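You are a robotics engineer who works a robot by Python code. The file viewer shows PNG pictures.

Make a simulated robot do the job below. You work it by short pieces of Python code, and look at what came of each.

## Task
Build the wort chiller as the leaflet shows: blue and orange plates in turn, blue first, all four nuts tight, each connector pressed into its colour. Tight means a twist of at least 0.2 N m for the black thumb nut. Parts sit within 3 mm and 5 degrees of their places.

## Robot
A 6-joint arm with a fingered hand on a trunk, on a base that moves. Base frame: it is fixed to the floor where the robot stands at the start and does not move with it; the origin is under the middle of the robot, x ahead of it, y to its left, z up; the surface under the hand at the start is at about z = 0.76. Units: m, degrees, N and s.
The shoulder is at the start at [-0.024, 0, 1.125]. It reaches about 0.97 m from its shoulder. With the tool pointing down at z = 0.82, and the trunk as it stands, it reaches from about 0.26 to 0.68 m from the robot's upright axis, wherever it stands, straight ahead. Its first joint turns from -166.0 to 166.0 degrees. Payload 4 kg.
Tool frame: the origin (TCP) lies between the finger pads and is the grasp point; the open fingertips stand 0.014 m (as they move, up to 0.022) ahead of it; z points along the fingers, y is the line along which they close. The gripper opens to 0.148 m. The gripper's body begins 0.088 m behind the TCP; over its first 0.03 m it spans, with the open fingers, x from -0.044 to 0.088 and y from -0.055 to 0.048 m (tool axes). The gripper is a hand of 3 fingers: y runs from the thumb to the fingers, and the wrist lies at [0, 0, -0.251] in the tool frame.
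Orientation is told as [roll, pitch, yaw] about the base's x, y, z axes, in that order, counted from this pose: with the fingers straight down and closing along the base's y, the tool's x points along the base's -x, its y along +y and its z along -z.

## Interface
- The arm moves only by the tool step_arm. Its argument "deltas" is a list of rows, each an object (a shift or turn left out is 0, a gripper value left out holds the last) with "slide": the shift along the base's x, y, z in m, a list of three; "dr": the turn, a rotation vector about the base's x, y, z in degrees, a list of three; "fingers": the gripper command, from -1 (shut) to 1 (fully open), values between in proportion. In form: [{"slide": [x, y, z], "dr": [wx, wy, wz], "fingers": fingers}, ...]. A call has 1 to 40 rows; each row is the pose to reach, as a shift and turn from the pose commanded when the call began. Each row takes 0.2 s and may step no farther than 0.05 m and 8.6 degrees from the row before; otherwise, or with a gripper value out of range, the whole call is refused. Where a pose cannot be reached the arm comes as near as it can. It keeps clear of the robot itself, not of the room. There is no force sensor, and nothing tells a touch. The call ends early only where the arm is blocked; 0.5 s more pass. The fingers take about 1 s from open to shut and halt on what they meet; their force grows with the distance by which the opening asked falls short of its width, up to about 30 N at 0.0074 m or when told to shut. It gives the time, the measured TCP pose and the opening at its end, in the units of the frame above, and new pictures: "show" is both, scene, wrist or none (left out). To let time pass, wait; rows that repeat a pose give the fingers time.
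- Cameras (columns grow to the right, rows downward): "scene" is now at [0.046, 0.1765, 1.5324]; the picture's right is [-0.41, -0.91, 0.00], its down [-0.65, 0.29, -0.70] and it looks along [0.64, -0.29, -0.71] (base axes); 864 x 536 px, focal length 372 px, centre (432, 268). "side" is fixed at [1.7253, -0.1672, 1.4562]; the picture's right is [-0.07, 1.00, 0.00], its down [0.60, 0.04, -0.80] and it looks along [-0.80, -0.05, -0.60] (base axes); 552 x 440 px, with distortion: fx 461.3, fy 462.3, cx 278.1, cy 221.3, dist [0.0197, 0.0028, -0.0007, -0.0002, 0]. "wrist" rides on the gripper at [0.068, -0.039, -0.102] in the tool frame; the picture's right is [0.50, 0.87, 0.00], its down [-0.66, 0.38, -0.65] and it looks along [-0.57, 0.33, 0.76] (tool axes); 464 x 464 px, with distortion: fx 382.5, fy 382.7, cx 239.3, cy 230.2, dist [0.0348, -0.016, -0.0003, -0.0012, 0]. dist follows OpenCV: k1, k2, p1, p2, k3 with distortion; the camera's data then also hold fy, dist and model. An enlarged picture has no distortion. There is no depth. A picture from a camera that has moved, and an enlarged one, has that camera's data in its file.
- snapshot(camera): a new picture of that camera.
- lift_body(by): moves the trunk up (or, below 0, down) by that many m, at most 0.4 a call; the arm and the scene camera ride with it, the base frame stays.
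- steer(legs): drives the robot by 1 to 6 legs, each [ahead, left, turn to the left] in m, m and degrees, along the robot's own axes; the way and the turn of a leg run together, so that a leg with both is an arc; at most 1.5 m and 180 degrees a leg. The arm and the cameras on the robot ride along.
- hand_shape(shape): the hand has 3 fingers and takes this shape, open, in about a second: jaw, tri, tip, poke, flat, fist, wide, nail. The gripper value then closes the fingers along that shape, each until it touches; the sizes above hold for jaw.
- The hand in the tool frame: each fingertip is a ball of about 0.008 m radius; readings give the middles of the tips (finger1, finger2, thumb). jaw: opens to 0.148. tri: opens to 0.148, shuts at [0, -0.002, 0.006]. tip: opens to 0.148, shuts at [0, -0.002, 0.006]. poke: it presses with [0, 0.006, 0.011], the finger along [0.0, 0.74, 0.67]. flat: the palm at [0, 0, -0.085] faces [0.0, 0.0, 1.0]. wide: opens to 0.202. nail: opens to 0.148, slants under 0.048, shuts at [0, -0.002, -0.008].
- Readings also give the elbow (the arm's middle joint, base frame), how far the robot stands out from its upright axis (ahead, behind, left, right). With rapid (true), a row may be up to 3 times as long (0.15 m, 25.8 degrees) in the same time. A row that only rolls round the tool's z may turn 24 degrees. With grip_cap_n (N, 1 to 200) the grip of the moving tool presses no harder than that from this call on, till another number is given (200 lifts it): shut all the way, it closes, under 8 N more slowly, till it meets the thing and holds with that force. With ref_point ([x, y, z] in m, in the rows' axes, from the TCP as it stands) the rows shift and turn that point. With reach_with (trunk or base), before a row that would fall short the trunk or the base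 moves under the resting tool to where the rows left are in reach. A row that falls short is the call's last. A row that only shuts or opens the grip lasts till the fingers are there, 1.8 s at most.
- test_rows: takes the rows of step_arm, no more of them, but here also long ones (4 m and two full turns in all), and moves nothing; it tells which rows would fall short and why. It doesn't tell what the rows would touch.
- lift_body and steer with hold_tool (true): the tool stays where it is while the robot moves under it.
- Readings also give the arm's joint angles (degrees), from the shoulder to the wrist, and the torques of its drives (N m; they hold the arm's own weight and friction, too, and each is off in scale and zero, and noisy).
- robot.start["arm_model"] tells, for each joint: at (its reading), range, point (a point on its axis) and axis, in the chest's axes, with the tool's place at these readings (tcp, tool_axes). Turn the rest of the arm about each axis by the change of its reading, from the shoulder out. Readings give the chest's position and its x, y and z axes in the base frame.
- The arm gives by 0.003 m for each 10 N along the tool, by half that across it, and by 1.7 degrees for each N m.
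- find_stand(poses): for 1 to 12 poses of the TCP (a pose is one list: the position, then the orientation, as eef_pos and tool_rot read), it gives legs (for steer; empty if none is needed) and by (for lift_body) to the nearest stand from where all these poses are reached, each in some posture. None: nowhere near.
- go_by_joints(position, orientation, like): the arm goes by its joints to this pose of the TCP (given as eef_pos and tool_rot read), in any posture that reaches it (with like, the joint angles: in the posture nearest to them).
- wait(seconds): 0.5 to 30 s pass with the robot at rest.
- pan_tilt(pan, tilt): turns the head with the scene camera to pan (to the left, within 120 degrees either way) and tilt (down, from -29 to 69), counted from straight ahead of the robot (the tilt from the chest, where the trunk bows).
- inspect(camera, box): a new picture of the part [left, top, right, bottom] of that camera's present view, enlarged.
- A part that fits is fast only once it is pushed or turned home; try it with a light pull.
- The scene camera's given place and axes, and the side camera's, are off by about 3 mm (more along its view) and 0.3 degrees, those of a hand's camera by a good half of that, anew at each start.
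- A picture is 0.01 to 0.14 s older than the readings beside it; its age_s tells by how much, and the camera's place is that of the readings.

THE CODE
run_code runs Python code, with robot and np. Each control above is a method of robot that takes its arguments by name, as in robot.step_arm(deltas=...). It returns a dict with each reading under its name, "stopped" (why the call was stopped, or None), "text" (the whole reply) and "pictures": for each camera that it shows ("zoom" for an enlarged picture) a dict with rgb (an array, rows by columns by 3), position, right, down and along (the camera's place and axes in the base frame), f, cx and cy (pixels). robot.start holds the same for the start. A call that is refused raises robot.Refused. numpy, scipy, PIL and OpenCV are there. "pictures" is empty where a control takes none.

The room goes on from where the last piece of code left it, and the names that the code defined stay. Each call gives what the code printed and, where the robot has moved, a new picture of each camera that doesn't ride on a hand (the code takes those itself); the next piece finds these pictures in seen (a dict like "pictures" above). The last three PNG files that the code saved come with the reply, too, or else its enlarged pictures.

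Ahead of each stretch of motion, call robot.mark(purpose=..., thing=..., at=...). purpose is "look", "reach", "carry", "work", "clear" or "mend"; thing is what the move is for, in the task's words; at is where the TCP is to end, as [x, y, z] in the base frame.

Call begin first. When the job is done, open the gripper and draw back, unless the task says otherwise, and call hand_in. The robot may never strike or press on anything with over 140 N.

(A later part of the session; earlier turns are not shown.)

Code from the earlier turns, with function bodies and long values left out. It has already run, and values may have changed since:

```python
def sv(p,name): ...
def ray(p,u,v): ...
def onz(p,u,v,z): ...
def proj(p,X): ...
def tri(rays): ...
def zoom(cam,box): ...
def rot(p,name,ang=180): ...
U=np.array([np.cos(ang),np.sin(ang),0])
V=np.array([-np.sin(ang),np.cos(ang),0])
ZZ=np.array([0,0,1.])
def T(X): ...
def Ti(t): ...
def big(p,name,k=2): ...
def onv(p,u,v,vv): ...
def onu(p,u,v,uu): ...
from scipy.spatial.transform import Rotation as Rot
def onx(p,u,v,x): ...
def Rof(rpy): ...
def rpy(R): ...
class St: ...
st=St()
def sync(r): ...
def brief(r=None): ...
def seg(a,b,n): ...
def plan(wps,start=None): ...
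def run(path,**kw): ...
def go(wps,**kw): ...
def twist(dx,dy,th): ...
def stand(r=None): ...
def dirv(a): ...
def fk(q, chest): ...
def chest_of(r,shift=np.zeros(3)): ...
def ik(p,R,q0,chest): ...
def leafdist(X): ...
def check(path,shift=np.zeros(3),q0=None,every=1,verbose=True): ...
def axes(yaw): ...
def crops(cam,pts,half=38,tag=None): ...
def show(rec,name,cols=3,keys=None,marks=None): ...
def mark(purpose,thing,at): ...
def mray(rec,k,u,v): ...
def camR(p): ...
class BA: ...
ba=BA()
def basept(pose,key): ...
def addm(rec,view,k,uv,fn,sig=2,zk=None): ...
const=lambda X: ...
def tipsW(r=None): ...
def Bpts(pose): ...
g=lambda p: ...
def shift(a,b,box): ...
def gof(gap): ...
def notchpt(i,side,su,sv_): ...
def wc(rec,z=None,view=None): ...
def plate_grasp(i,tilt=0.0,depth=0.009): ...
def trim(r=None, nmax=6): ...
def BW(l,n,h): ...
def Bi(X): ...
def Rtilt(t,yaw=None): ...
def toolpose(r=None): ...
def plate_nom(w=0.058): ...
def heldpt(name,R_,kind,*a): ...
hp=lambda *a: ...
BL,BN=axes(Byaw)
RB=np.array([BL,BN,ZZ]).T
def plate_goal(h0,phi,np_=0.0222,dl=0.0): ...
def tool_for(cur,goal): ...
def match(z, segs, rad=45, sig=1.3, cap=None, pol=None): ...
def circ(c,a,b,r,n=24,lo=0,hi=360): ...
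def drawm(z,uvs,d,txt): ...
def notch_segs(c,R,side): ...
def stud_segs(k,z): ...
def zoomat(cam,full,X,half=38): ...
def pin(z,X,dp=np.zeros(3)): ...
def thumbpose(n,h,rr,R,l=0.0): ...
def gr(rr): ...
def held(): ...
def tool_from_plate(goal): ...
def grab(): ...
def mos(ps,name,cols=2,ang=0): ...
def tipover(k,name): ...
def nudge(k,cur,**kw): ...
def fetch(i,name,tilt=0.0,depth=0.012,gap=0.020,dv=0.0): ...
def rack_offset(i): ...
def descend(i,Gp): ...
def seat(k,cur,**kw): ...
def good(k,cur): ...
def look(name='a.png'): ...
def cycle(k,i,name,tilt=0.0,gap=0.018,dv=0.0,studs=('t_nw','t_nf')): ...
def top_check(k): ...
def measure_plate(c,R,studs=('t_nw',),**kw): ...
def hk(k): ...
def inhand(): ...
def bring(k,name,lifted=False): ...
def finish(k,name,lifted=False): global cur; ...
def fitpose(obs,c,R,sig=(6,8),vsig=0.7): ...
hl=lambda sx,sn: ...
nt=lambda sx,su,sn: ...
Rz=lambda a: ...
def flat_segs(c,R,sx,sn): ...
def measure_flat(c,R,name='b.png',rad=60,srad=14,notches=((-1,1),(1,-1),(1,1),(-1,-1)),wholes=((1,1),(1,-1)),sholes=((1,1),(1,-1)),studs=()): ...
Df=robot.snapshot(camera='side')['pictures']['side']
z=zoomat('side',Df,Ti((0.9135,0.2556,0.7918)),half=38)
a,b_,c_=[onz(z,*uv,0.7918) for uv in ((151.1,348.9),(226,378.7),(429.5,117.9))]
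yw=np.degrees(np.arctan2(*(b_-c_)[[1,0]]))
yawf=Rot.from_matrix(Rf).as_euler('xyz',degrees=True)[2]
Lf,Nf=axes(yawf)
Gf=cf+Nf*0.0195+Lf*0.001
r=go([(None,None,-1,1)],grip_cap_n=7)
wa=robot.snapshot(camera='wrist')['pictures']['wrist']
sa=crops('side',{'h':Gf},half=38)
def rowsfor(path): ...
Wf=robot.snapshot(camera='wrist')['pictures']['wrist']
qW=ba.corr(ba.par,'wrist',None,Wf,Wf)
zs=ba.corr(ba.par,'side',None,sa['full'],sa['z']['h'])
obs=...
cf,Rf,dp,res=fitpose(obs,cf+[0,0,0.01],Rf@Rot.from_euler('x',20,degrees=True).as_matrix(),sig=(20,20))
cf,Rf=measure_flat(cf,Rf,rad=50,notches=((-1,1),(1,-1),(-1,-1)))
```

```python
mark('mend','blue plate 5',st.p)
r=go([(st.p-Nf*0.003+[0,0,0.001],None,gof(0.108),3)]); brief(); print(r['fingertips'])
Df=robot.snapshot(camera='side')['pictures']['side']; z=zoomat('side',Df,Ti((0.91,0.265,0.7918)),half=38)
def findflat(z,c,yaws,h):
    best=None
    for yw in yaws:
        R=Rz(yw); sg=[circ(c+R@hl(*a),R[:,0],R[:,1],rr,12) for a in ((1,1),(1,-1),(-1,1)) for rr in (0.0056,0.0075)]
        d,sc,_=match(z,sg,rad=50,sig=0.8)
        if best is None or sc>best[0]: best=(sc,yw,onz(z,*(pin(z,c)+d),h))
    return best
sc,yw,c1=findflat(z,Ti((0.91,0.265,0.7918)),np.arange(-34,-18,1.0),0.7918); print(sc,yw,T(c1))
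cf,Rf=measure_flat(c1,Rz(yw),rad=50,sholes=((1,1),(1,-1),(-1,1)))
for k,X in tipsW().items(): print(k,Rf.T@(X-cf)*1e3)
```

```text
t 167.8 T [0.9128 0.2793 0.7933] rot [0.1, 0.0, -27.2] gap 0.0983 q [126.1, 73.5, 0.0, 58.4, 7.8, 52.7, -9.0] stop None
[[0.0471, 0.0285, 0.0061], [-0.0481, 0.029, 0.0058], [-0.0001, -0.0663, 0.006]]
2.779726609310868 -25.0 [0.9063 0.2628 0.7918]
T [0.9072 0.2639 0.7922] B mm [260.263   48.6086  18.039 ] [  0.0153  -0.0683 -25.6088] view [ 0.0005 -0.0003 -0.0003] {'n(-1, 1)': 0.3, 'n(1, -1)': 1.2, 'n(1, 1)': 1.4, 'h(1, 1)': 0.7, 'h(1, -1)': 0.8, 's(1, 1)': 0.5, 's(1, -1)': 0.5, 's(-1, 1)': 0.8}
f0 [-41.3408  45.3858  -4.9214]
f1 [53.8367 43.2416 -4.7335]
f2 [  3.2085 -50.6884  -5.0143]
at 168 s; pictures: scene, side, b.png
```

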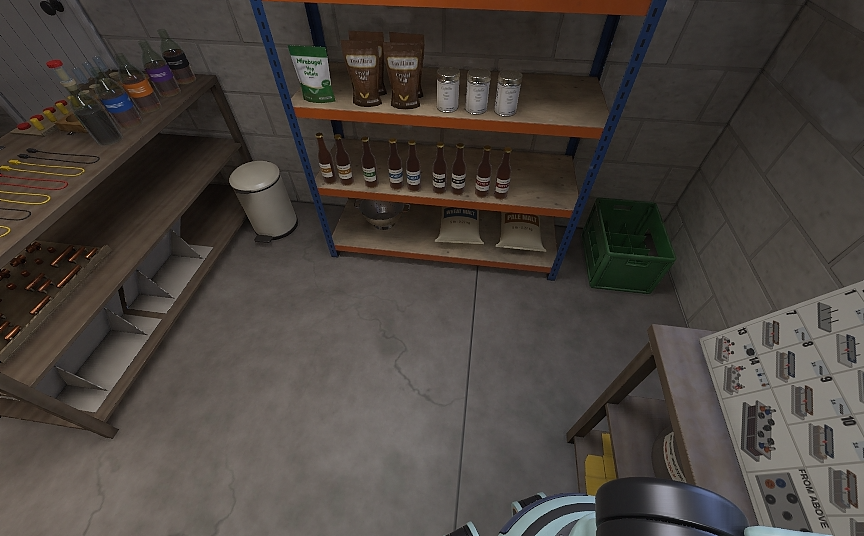

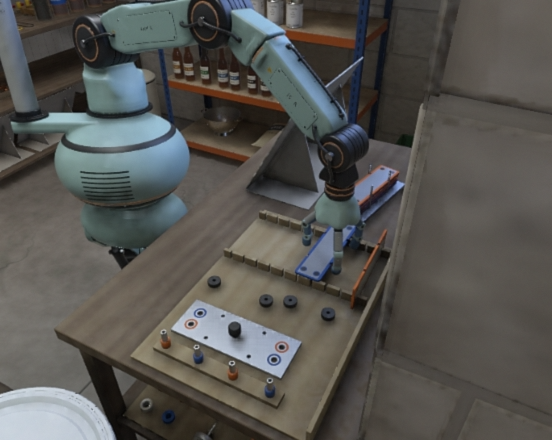

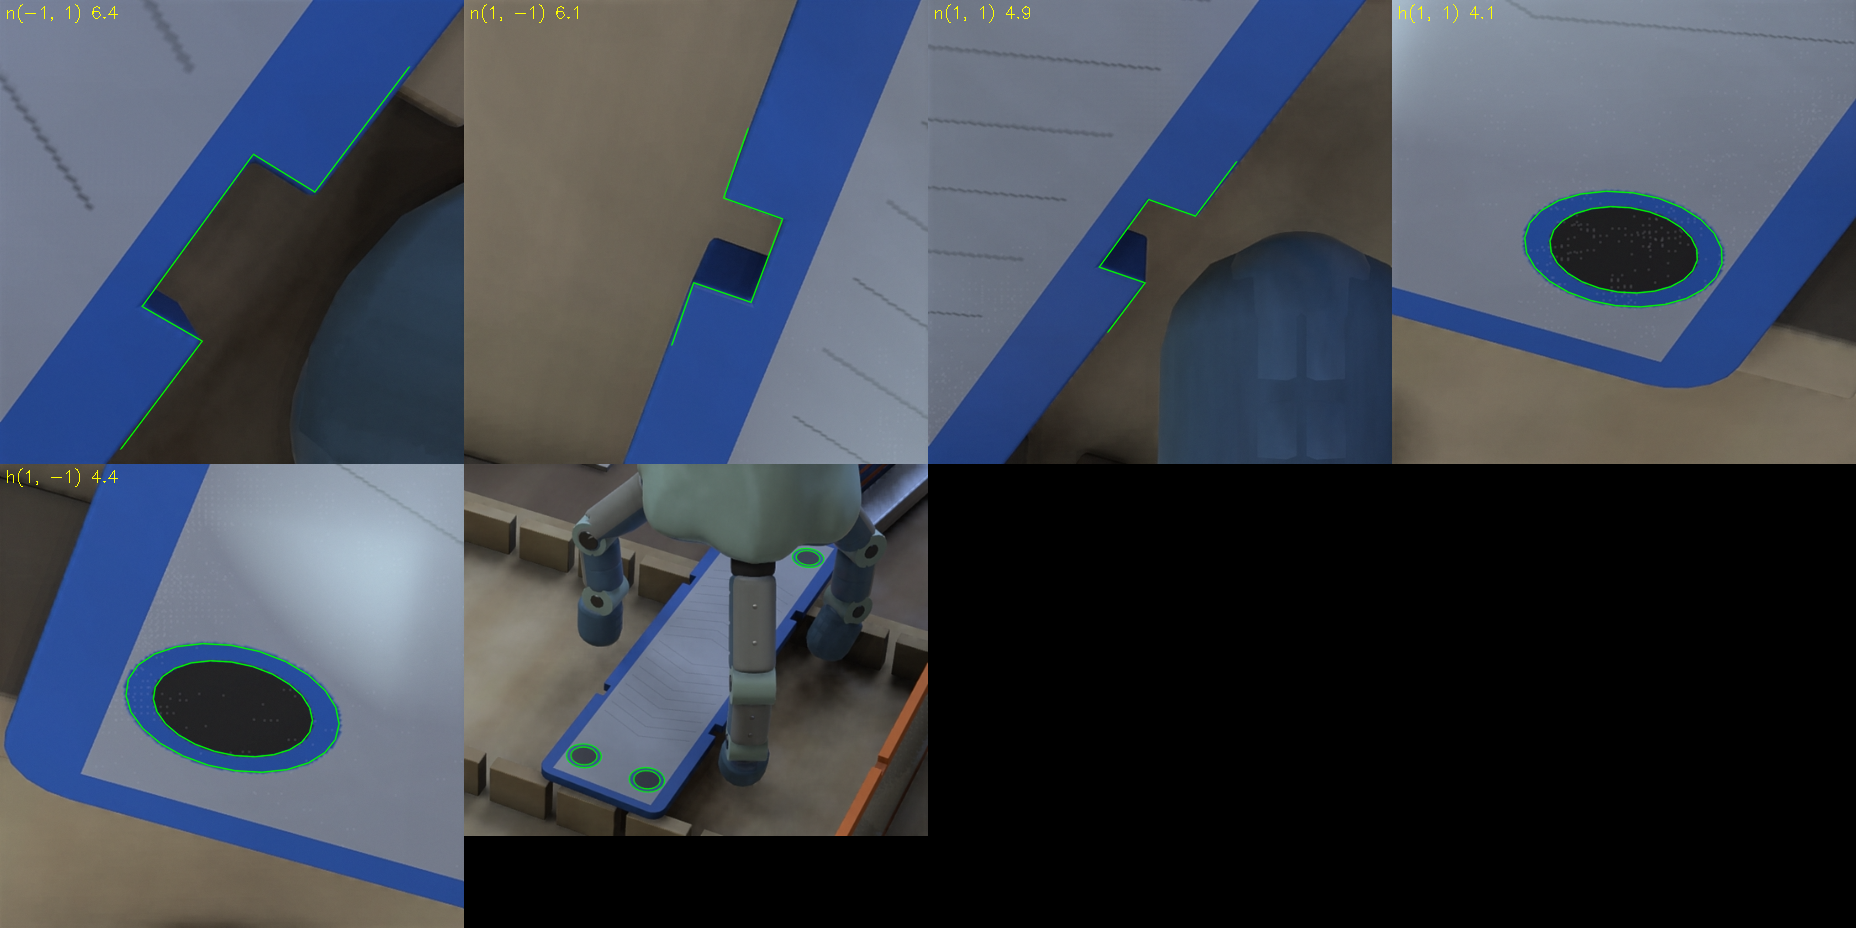

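```python
yawf=Rot.from_matrix(Rf).as_euler('xyz',degrees=True)[2]; Lf,Nf=axes(yawf)
loc=Rf.T@(np.array(st.r['eef_pos'])-cf); print(loc)
Gf=st.p+Lf*(0.026-loc[0])+Nf*(0.0145-loc[1])+ZZ*0.0018
r=go([(Gf,Rof([0,0,yawf]),None,2)]); brief()
r=go([(None,None,-1,1)],grip_cap_n=6); brief(); print(r['fingertips'])
cf,Rf=measure_flat(cf,Rf,rad=70,notches=((1,-1),(-1,1)),sholes=((1,1),(1,-1)))
for k,X in tipsW().items(): print(k,Rf.T@(X-cf)*1e3)
big(robot.snapshot(camera='wrist')['pictures']['wrist'],'a.png',1)
```

```text
[0.005  0.0156 0.0011]
t 168.6 T [0.9329 0.2764 0.7955] rot [0.0, 0.1, -25.8] gap 0.1077 q [128.0, 73.6, 0.0, 58.4, 7.6, 52.9, -12.1] stop None
t 170.5 T [0.9326 0.2765 0.7956] rot [0.1, 0.0, -25.7] gap 0.0774 q [127.9, 73.6, 0.0, 58.4, 7.5, 52.9, -12.1] stop None
[[0.0393, 0.0217, 0.0068], [-0.036, 0.0209, 0.0062], [0.0004, -0.0496, 0.006]]
T [0.9064 0.2631 0.7914] B mm [259.7227  47.6236  17.2574] [  0.3319  -0.2059 -26.0355] view [ 0.0004 -0.0009 -0.0003] {'n(1, -1)': 1.0, 'n(-1, 1)': 0.2, 'h(1, 1)': 0.8, 'h(1, -1)': 0.5, 's(1, 1)': 0.4, 's(1, -1)': 0.4}
f0 [-14.0144  36.2145  -2.7483]
f1 [61.2907 35.8563 -2.4183]
f2 [ 25.3047 -34.8535  -1.8024]
at 171 s; pictures: scene, side, b.png, a.png
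```

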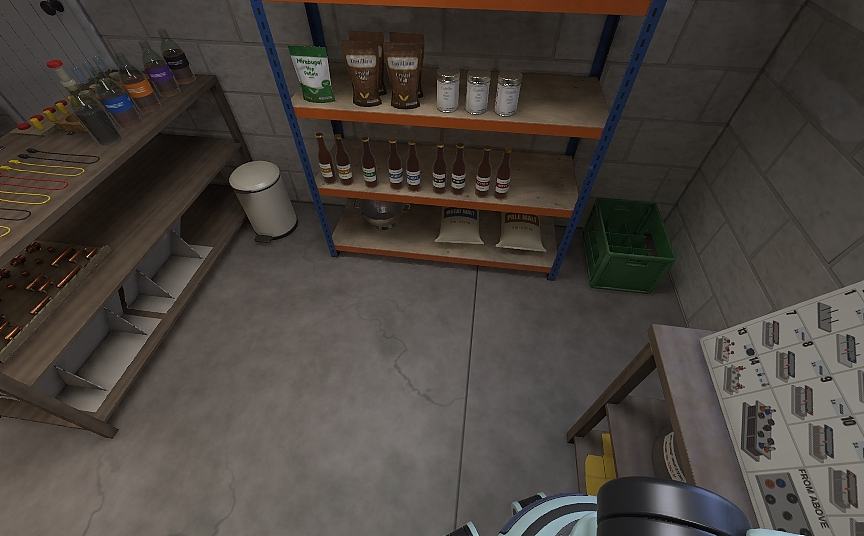

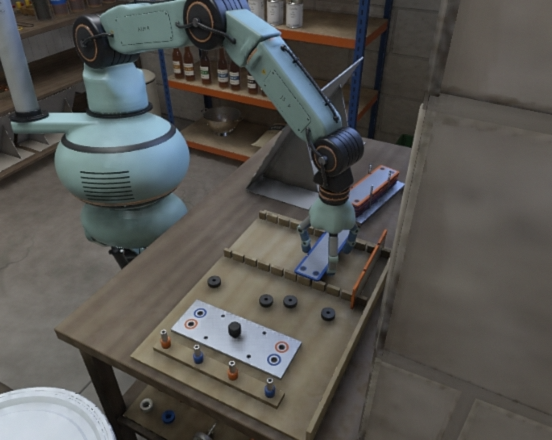

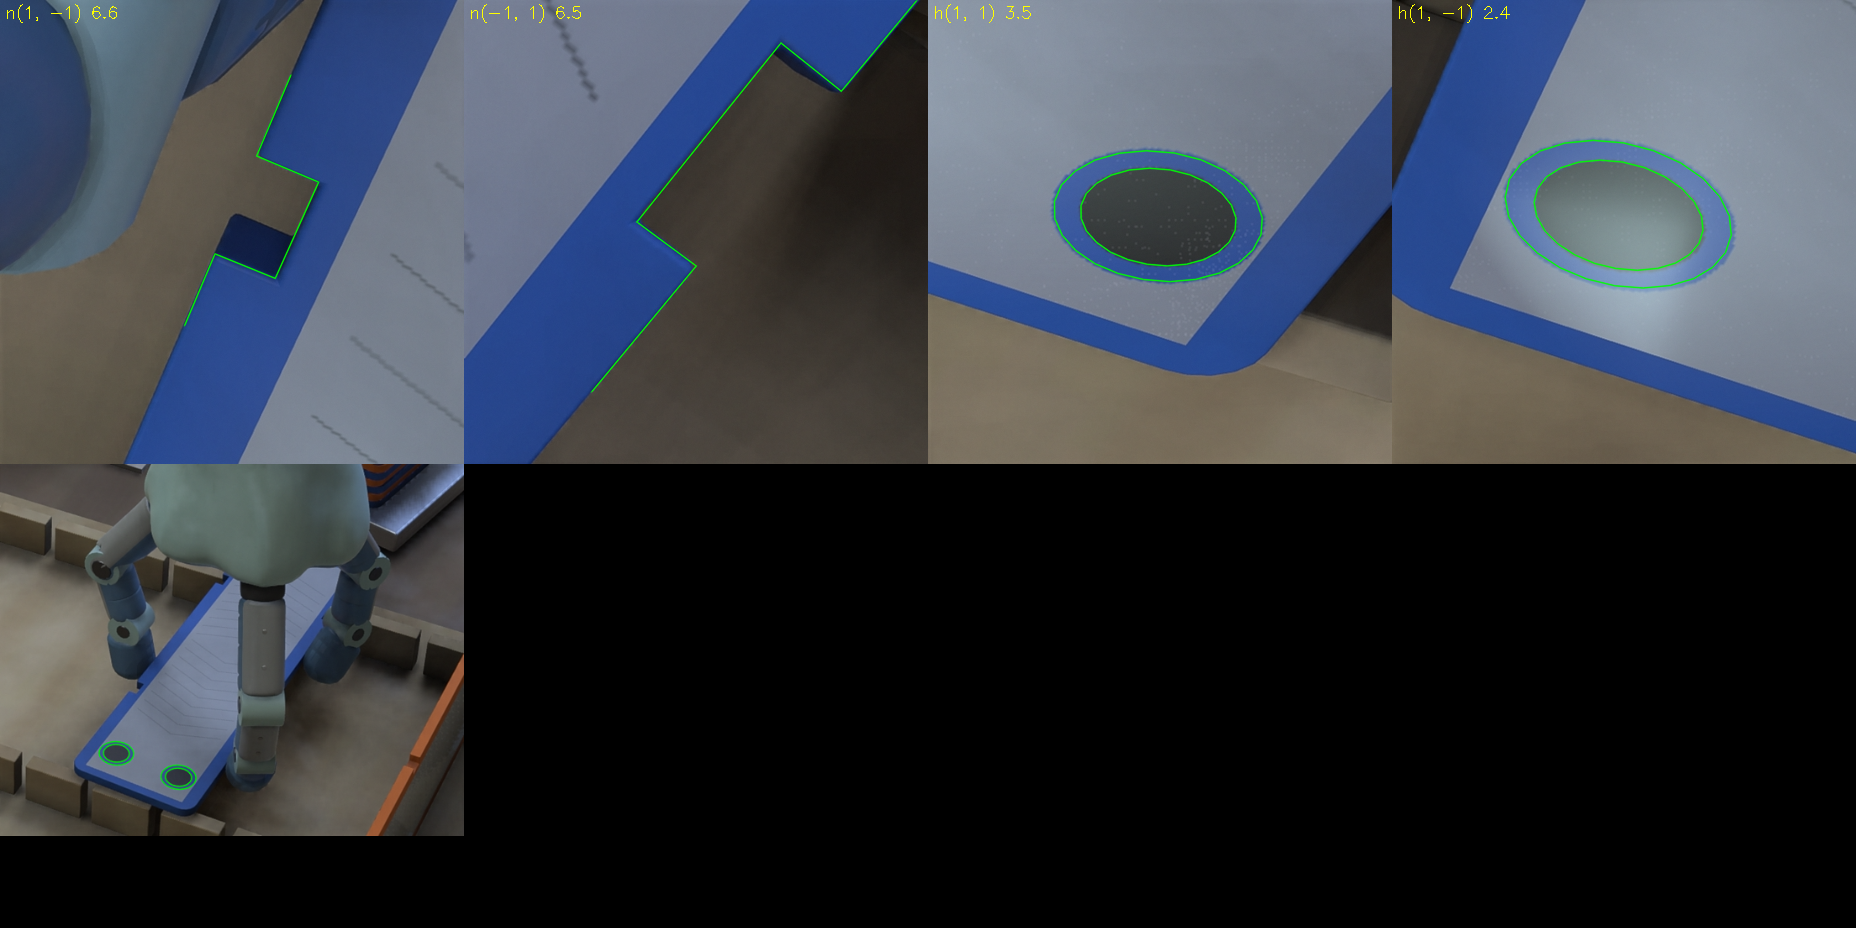

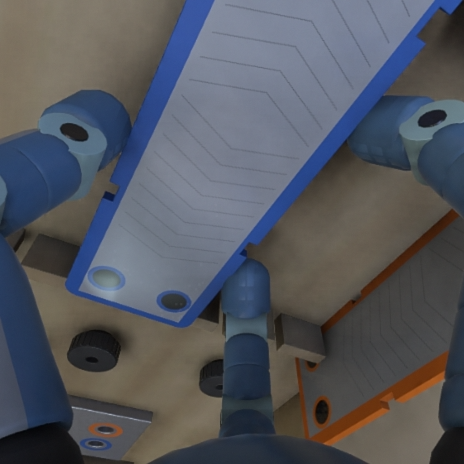

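```python
mark('carry','blue plate 5',BW(0.026,0.0145,0.047))
r=go([(st.p+[0,0,0.016],None,None,0.008)]); brief(); print(r['fingertips'])
cf,Rf=measure_flat(cf+[0,0,0.016],Rf,rad=90,srad=25,notches=((1,-1),(-1,1)),sholes=((1,1),(1,-1)))
for k,X in tipsW().items(): print(k,Rf.T@(X-cf)*1e3)
```

```text
t 171.4 T [0.9337 0.2767 0.8128] rot [0.1, 0.0, -25.7] gap 0.0727 q [128.1, 71.8, 0.0, 59.2, 7.4, 53.9, -12.0] stop None
[[0.0345, 0.0213, 0.0045], [-0.033, 0.0197, 0.0063], [-0.0005, -0.0493, 0.0059]]
T [0.9063 0.2632 0.8084] B mm [259.5281  47.7364  34.2684] [  0.5976  -0.762  -25.6494] view [ 0.0007  0.0003 -0.0007] {'n(1, -1)': 1.2, 'n(-1, 1)': 0.2, 'h(1, 1)': 0.6, 'h(1, -1)': 0.7, 's(1, 1)': 0.6, 's(1, -1)': 0.2}
f0 [-7.7113 36.0642 -0.3741]
f1 [59.7573 34.3797 -3.057 ]
f2 [ 27.203  -34.581   -1.6251]
at 171 s; pictures: scene, side, b.png
```

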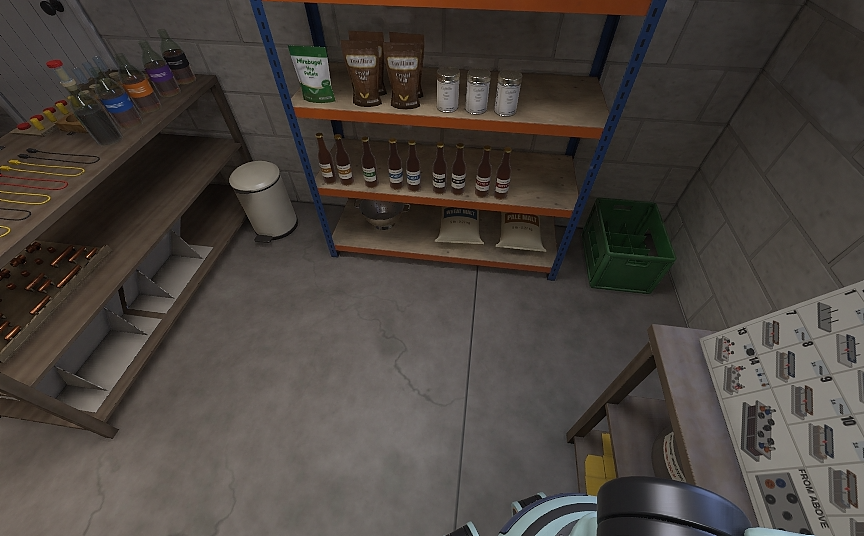

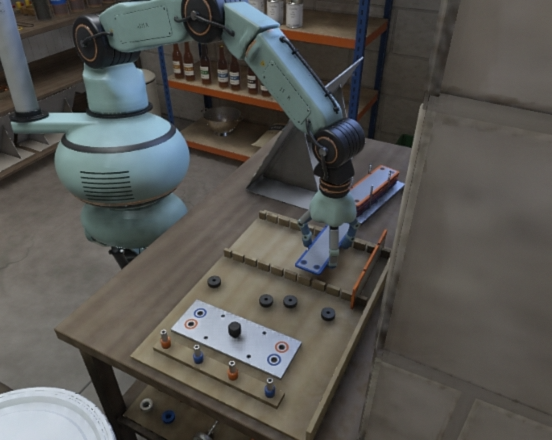

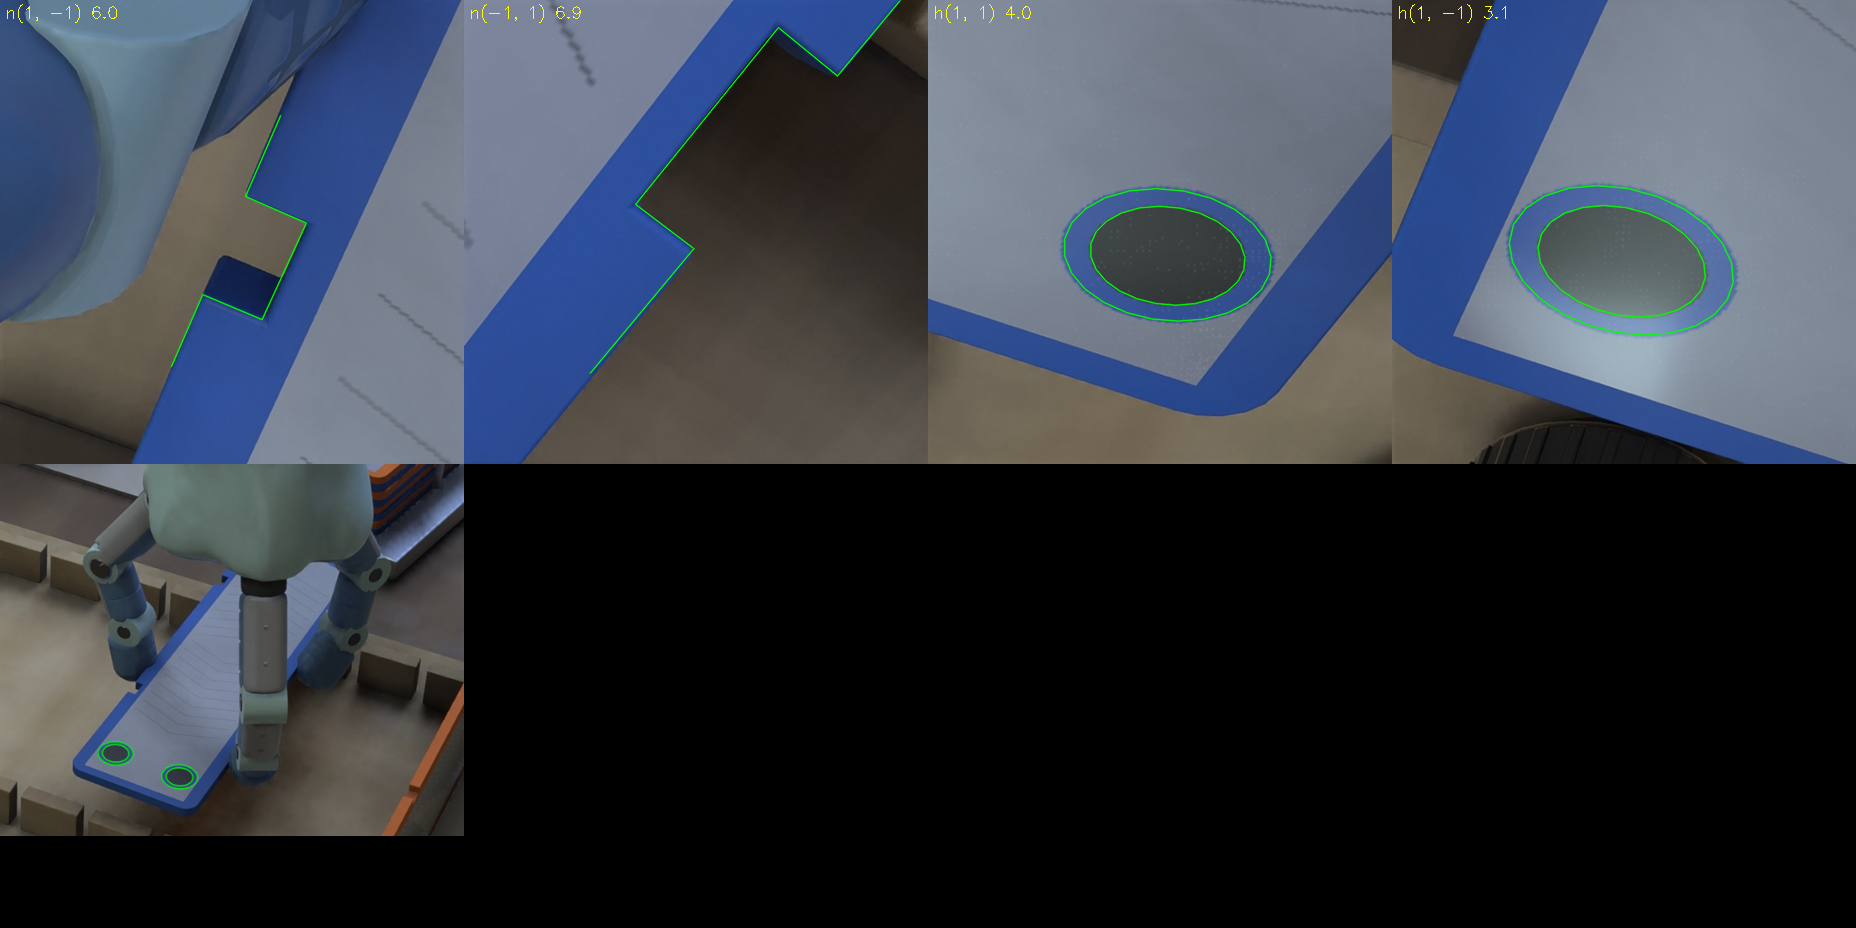

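```python
rel=(st.R.T@(cf-st.p),st.R.T@Rf)
def carried(): return st.p+st.R@rel[0], st.R@rel[1]
pg,Rg=tool_for((cf,Rf),(BW(0,0,0.078),RB))
r=go([(st.p+[0,0,0.03],None,None,0.015),(st.p+[0,0,0.055]-U*0.02,None,None,0.025),(pg+BL*0.03+ZZ*0.012,Rg,None,0.035),(pg+BL*0.006+ZZ*0.008,None,None,0.015),(pg,None,None,0.006)]); brief(); print(r['fingertips'])
cf,Rf=measure_flat(*carried(),rad=90,srad=20,notches=((1,-1),(-1,1)),sholes=((1,1),(1,-1)),studs=('t_ff',))
for k,X in tipsW().items(): print(k,Rf.T@(X-cf)*1e3)
look()
```

```text
t 174.8 T [0.6718 0.282  0.8554] rot [-0.5, 0.8, -35.5] gap 0.0728 q [106.2, 66.8, 0.0, 56.6, 9.6, 59.3, 19.1] stop None
[[0.0343, 0.0194, 0.0048], [-0.0336, 0.0205, 0.0061], [-0.0005, -0.0493, 0.0059]]
T [0.6385 0.2714 0.8491] B mm [-3.6107 -2.7257 74.9075] [ -0.13     0.1963 -35.2205] view [-0.0028  0.0002 -0.0016] {'n(1, -1)': 1.7, 'n(-1, 1)': 0.3, 'h(1, 1)': 0.1, 'h(1, -1)': 0.9, 't_ff': 1.2, 's(1, 1)': 1.9, 's(1, -1)': 1.2}
f0 [-3.9277 36.9153  1.9038]
f1 [63.9592 37.6774 -0.1194]
f2 [ 30.5295 -31.9584   0.8792]
at 175 s; pictures: scene, side, b.png, a.png
```

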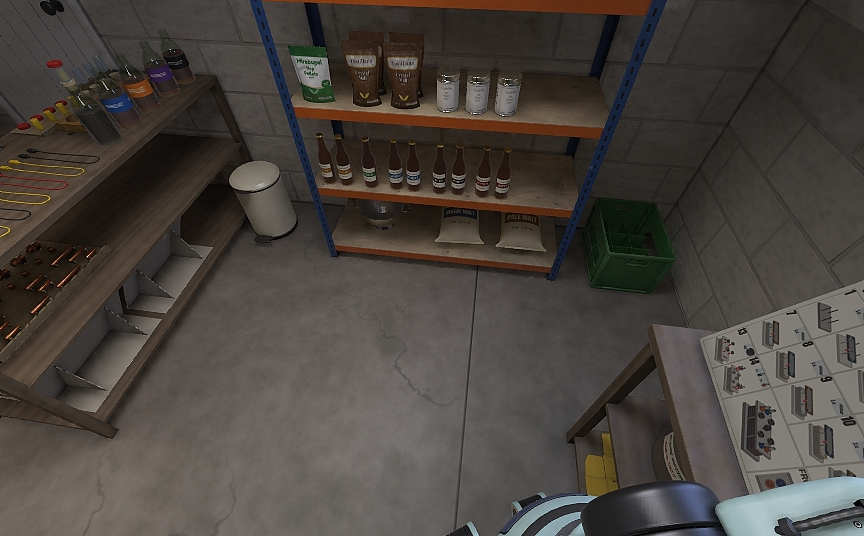

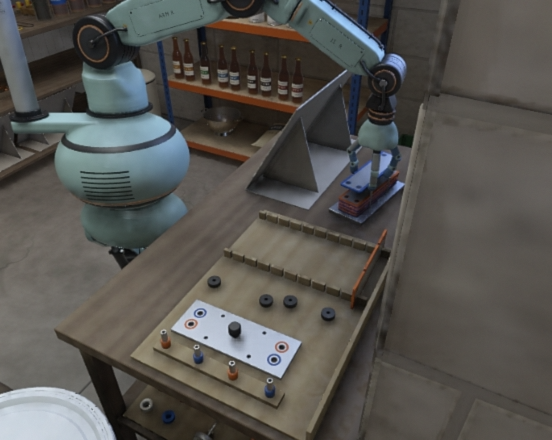

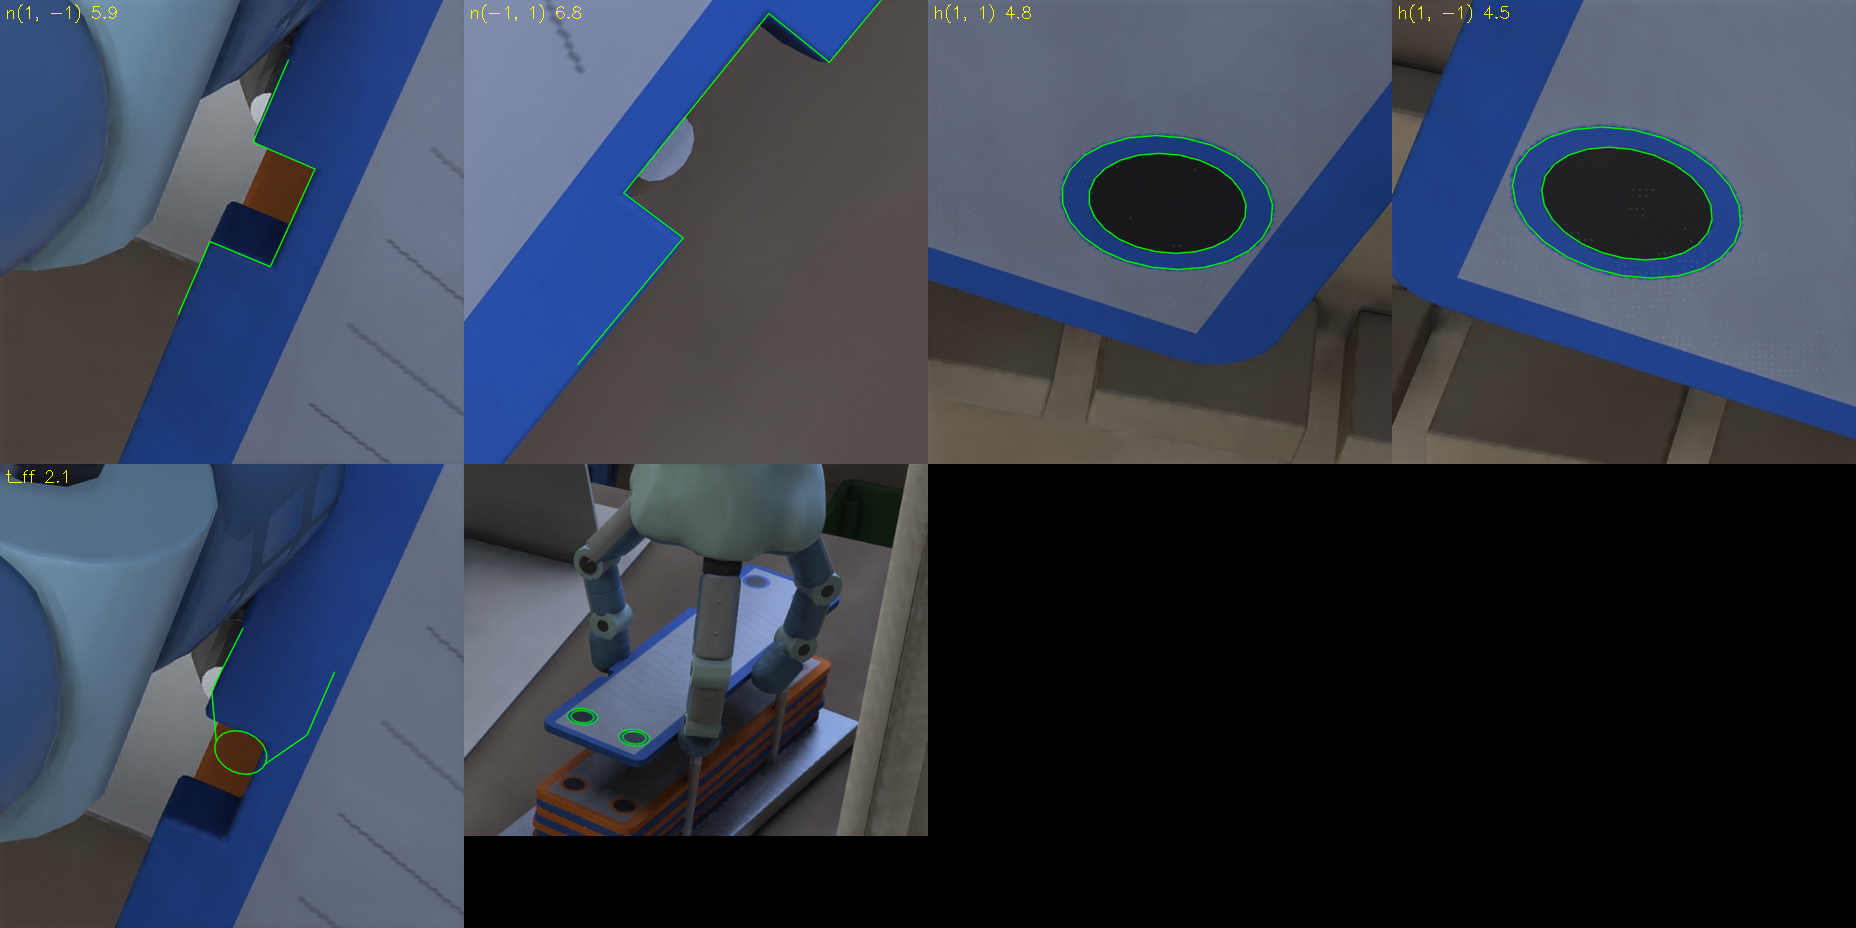

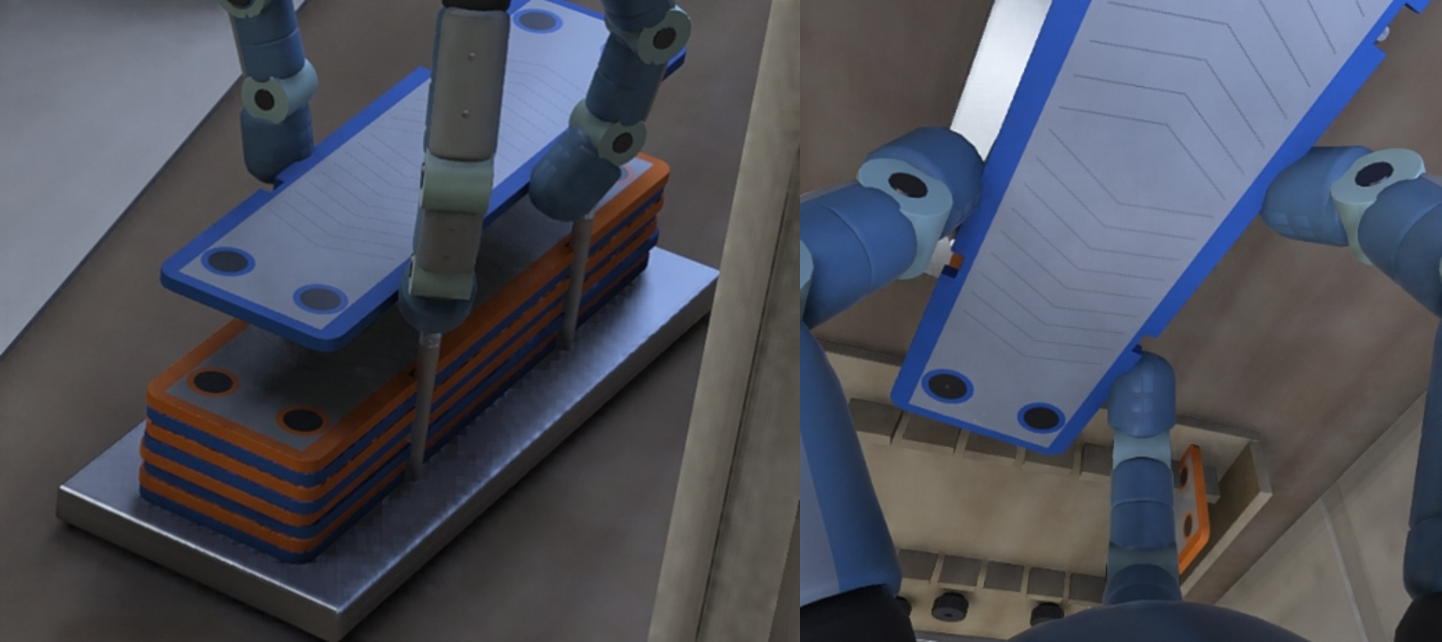

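```python
cf,Rf=measure_flat(*carried(),name='m.jpg',rad=60,srad=14,notches=((1,-1),(-1,1)),sholes=((1,1),(1,-1)))
Wf=robot.snapshot(camera='wrist')['pictures']['wrist']; ims=[]; ZS={}
for k in ('t_ff','t_nw'):
    X=basept('B0',k)(ba.par); z=zoomat('wrist',Wf,X,half=20); ZS[k]=z
    ims.append(drawm(z,[proj(z,circ(X,BL,BN,0.0014))],np.zeros(2),k)); print(k,pin(z,X))
mos(ims,'a.png')
```

```text
T [0.6411 0.2727 0.8505] B mm [-1.3445 -0.9086 76.3678] [ -0.1777   0.0978 -35.2954] view [ 0.0001  0.0003 -0.    ] {'n(1, -1)': 1.5, 'n(-1, 1)': 0.4, 'h(1, 1)': 0.6, 'h(1, -1)': 0.7, 's(1, 1)': 0.3, 's(1, -1)': 0.1}
t_ff [235.5817 233.4716]
t_nw [235.7697 237.1654]
at 175 s; pictures: a.png
```

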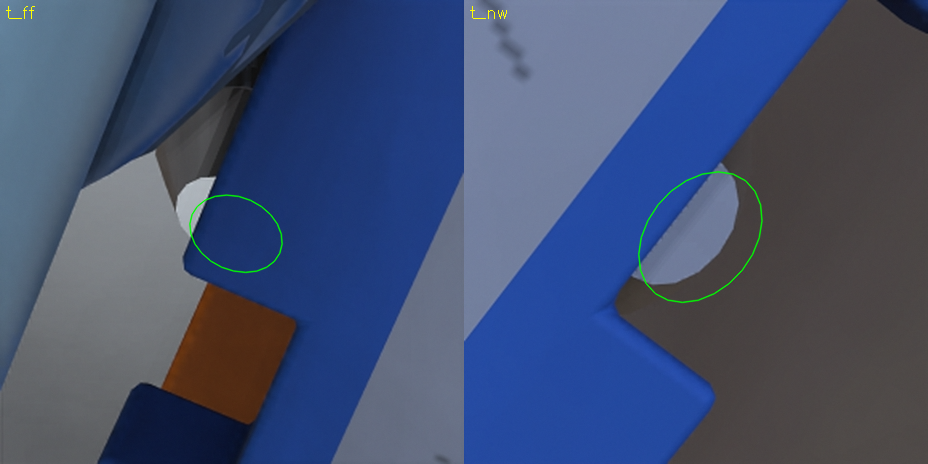

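```python
cur=(cf+BN*0.0004+ZZ*0.0002,Rf); rel=(st.R.T@(cur[0]-st.p),st.R.T@Rf)
pg,Rg=tool_for(cur,(BW(0,0,0.0425),RB))
r=go([(pg+ZZ*0.031,Rg,None,1),(pg+ZZ*0.021,None,None,0.004),(pg,None,None,0.008)]); brief(); print(r['fingertips'])
cf,Rf=measure_flat(*carried(),name='m.jpg',rad=70,srad=14,notches=(),sholes=((1,1),(1,-1)))
look()
```

```text
t 176.5 T [0.6732 0.2827 0.8197] rot [-0.6, 0.8, -36.0] gap 0.0728 q [105.9, 69.9, 0.0, 55.9, 9.9, 56.8, 19.3] stop None
[[0.0343, 0.0194, 0.0048], [-0.0336, 0.0205, 0.0061], [-0.0005, -0.0493, 0.0059]]
T [0.6424 0.2727 0.8168] B mm [-0.0036 -0.6454 42.6277] [ -0.3077  -0.1114 -35.4963] view [-0.     -0.0006 -0.0001] {'h(1, 1)': 0.4, 'h(1, -1)': 0.2, 's(1, 1)': 0.4, 's(1, -1)': 0.0}
at 177 s; pictures: scene, side, a.png
```

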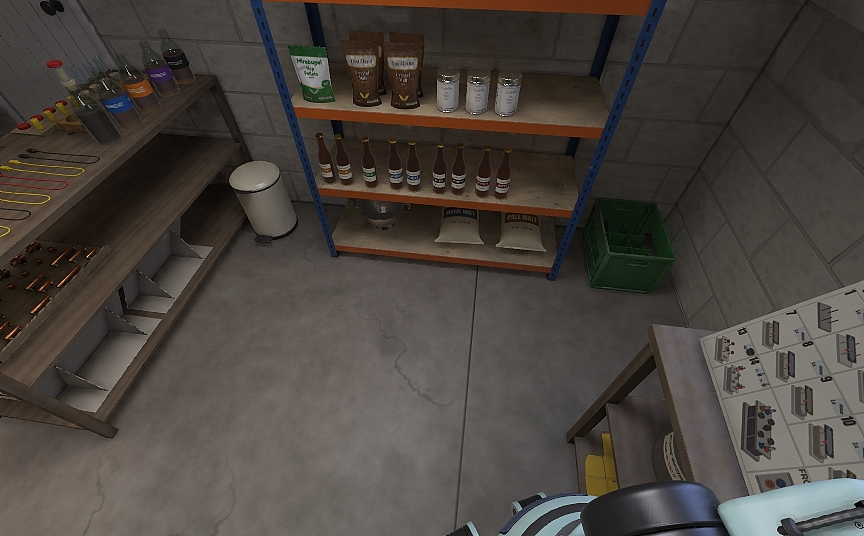

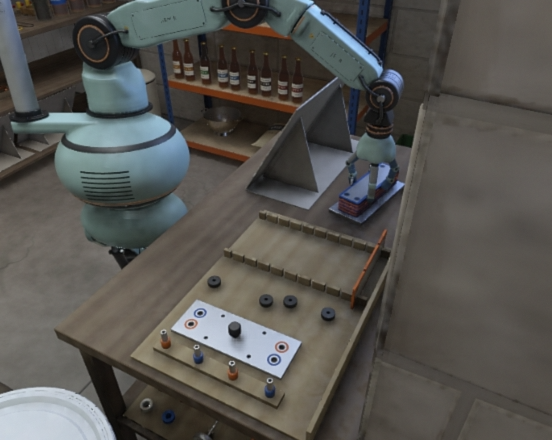

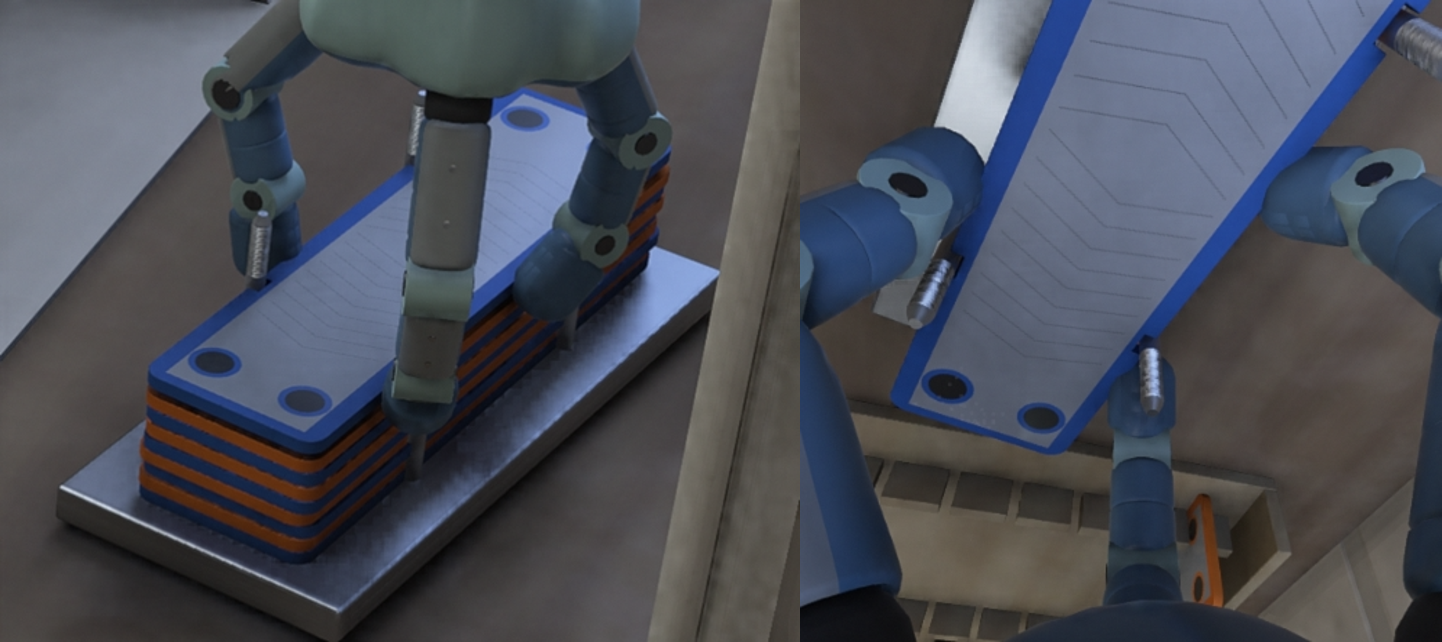

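```python
mark('clear','blue plate 5',st.p+[0,0,0.055])
r=go([(None,None,gof(0.092),1),(st.p+[0,0,0.052],None,None,0.03)]); brief(); top_check(8); look('b.png')
Gp,Rp=plate_grasp(9,11,0.012); mark('reach','orange plate 5',Gp)
path=plan([(Ti((0.78,0.30,0.888)),Rtilt(5,-31),gof(0.04),0.045),(Ti((0.89,0.355,0.88)),Rp,gof(0.020),0.045),(Gp+[0,0,0.045],None,None,0.045),(Gp+[0,0,0.022],None,None,0.025)])
path2=path+plan([(Gp,None,None),(Gp+[0,0,0.03],None,None),(Gp+[0,0,0.08]-V*0.02,None,None)],start=path[-1])
t=robot.test_rows(deltas=rowsfor(path2)); print(t['text'][:200])
if 'would fall short' not in t:
    r=run(path); brief(); print('err',T(trim()[0])*1e3); print(rack_offset(9)); big(robot.snapshot(camera='wrist')['pictures']['wrist'],'a.png',1)
```

```text
t 178.1 T [0.6709 0.2808 0.8745] rot [-0.5, 0.8, -36.0] gap 0.0931 q [106.4, 64.8, 0.0, 57.4, 9.5, 60.5, 19.6] stop None
top holes (n,h) mm [array([-0.8, 40.3]), array([-0.9, 40.4])]
every row is in reach
fingertips at the last pose, as now bent (base frame): [[0.961, 0.003, 0.899], [1.046, -0.034, 0.899], [0.973, -0.088, 0.883]]
t 180.3 T [0.9302 0.3705 0.842 ] rot [10.8, 0.1, -23.4] gap 0.0206 q [127.4, 80.6, 0.0, 35.6, 9.2, 58.0, -13.0] stop None
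err [-0.622   0.1041  0.547 ]
[(array([-0.2051, -0.4108]), np.float64(5.2)), (array([ 0.1309, -0.5743]), np.float64(4.0))]
at 180 s; pictures: scene, side, b.png, a.png
```

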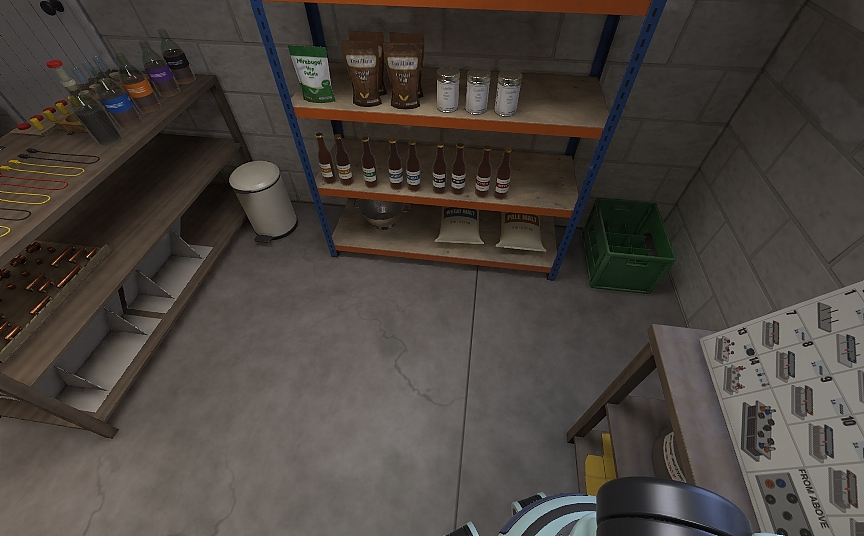

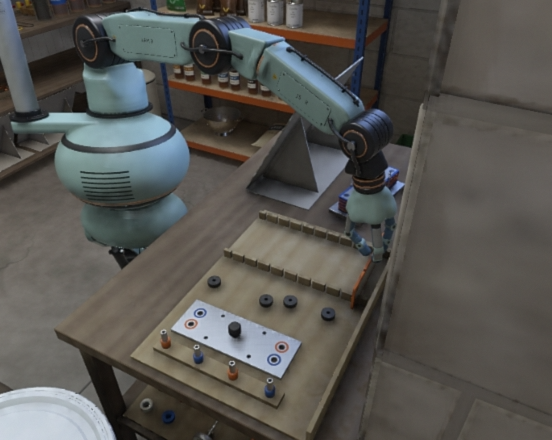

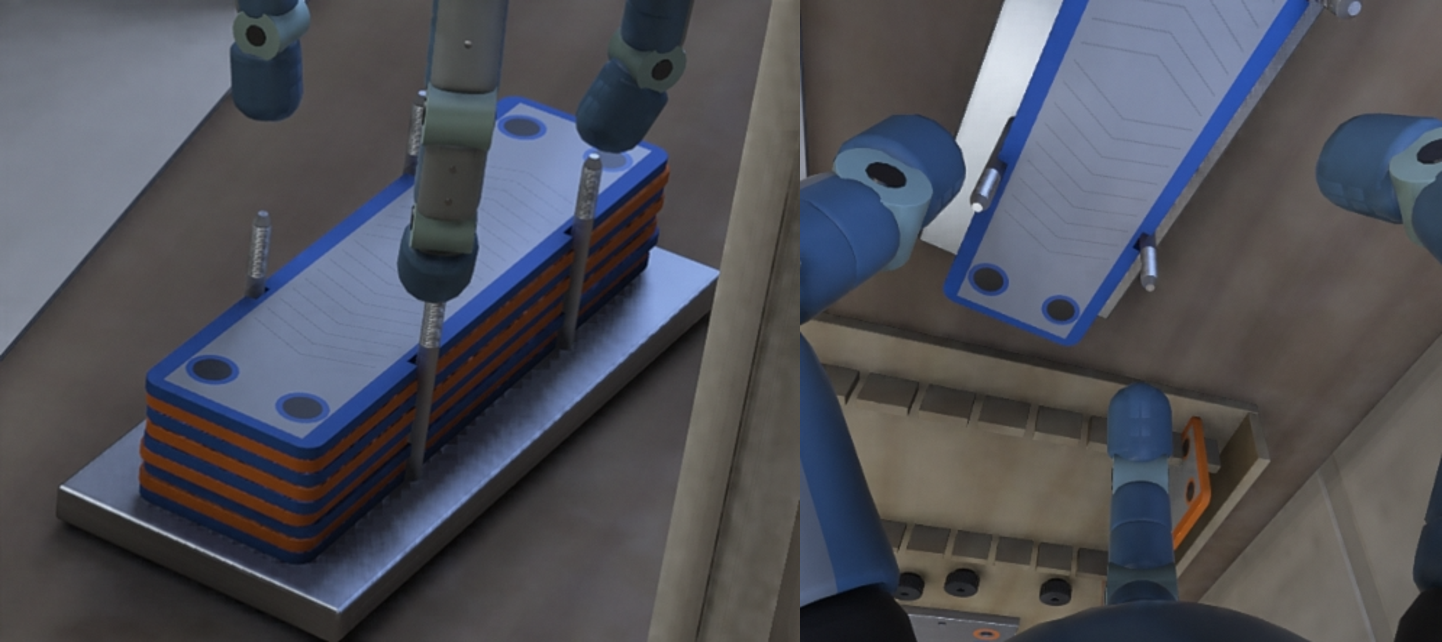

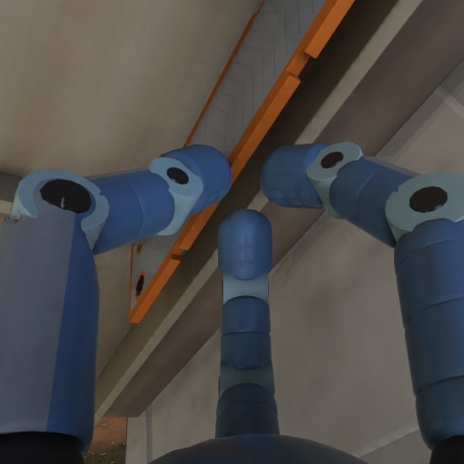

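```python
descend(9,Gp-ZZ*0.001)
r=go([(None,None,-1,1)],grip_cap_n=7); brief(); print(r['fingertips']); w1_=robot.snapshot(camera='wrist')['pictures']['wrist']
mark('carry','orange plate 5',BW(0,0.015,0.091))
r=go([(st.p+[0,0,0.008],None,None,0.004),(st.p+[0,0,0.032],None,None,0.008),(st.p+[0,0,0.045]-V*0.02,None,None,0.012),(st.p+[0,0,0.07]-V*0.06-U*0.01,None,None,0.025)]); brief(); print(r['fingertips']); w2_=inhand()
mos([w1_,w2_],'a.png')
```

```text
t 181.3 T [0.9317 0.37   0.8164] rot [10.8, 0.1, -23.4] gap 0.0212 q [127.3, 82.8, 0.0, 35.1, 9.4, 56.3, -13.1] stop None
t 182.4 T [0.9319 0.3694 0.8183] rot [10.9, 0.1, -23.4] gap 0.0033 q [127.3, 82.8, 0.0, 35.1, 9.4, 56.3, -13.2] stop None
[[0.0082, 0.0052, 0.0069], [-0.0057, 0.0041, 0.0073], [0.0002, -0.0138, 0.0057]]
t 184.7 T [0.9213 0.3109 0.8875] rot [11.0, 0.1, -23.3] gap 0.0046 q [127.9, 62.4, 0.0, 65.9, 10.9, 46.0, -16.2] stop None
[[0.0065, 0.004, 0.0052], [-0.0048, 0.0038, 0.0063], [-0.0004, -0.0122, 0.0064]]
in hand shift mm [(array([0.9, 0. , 0.2]), 4.5), (array([-2.7, -0. , -0.1]), 3.4)]
at 185 s; pictures: scene, side, a.png
```

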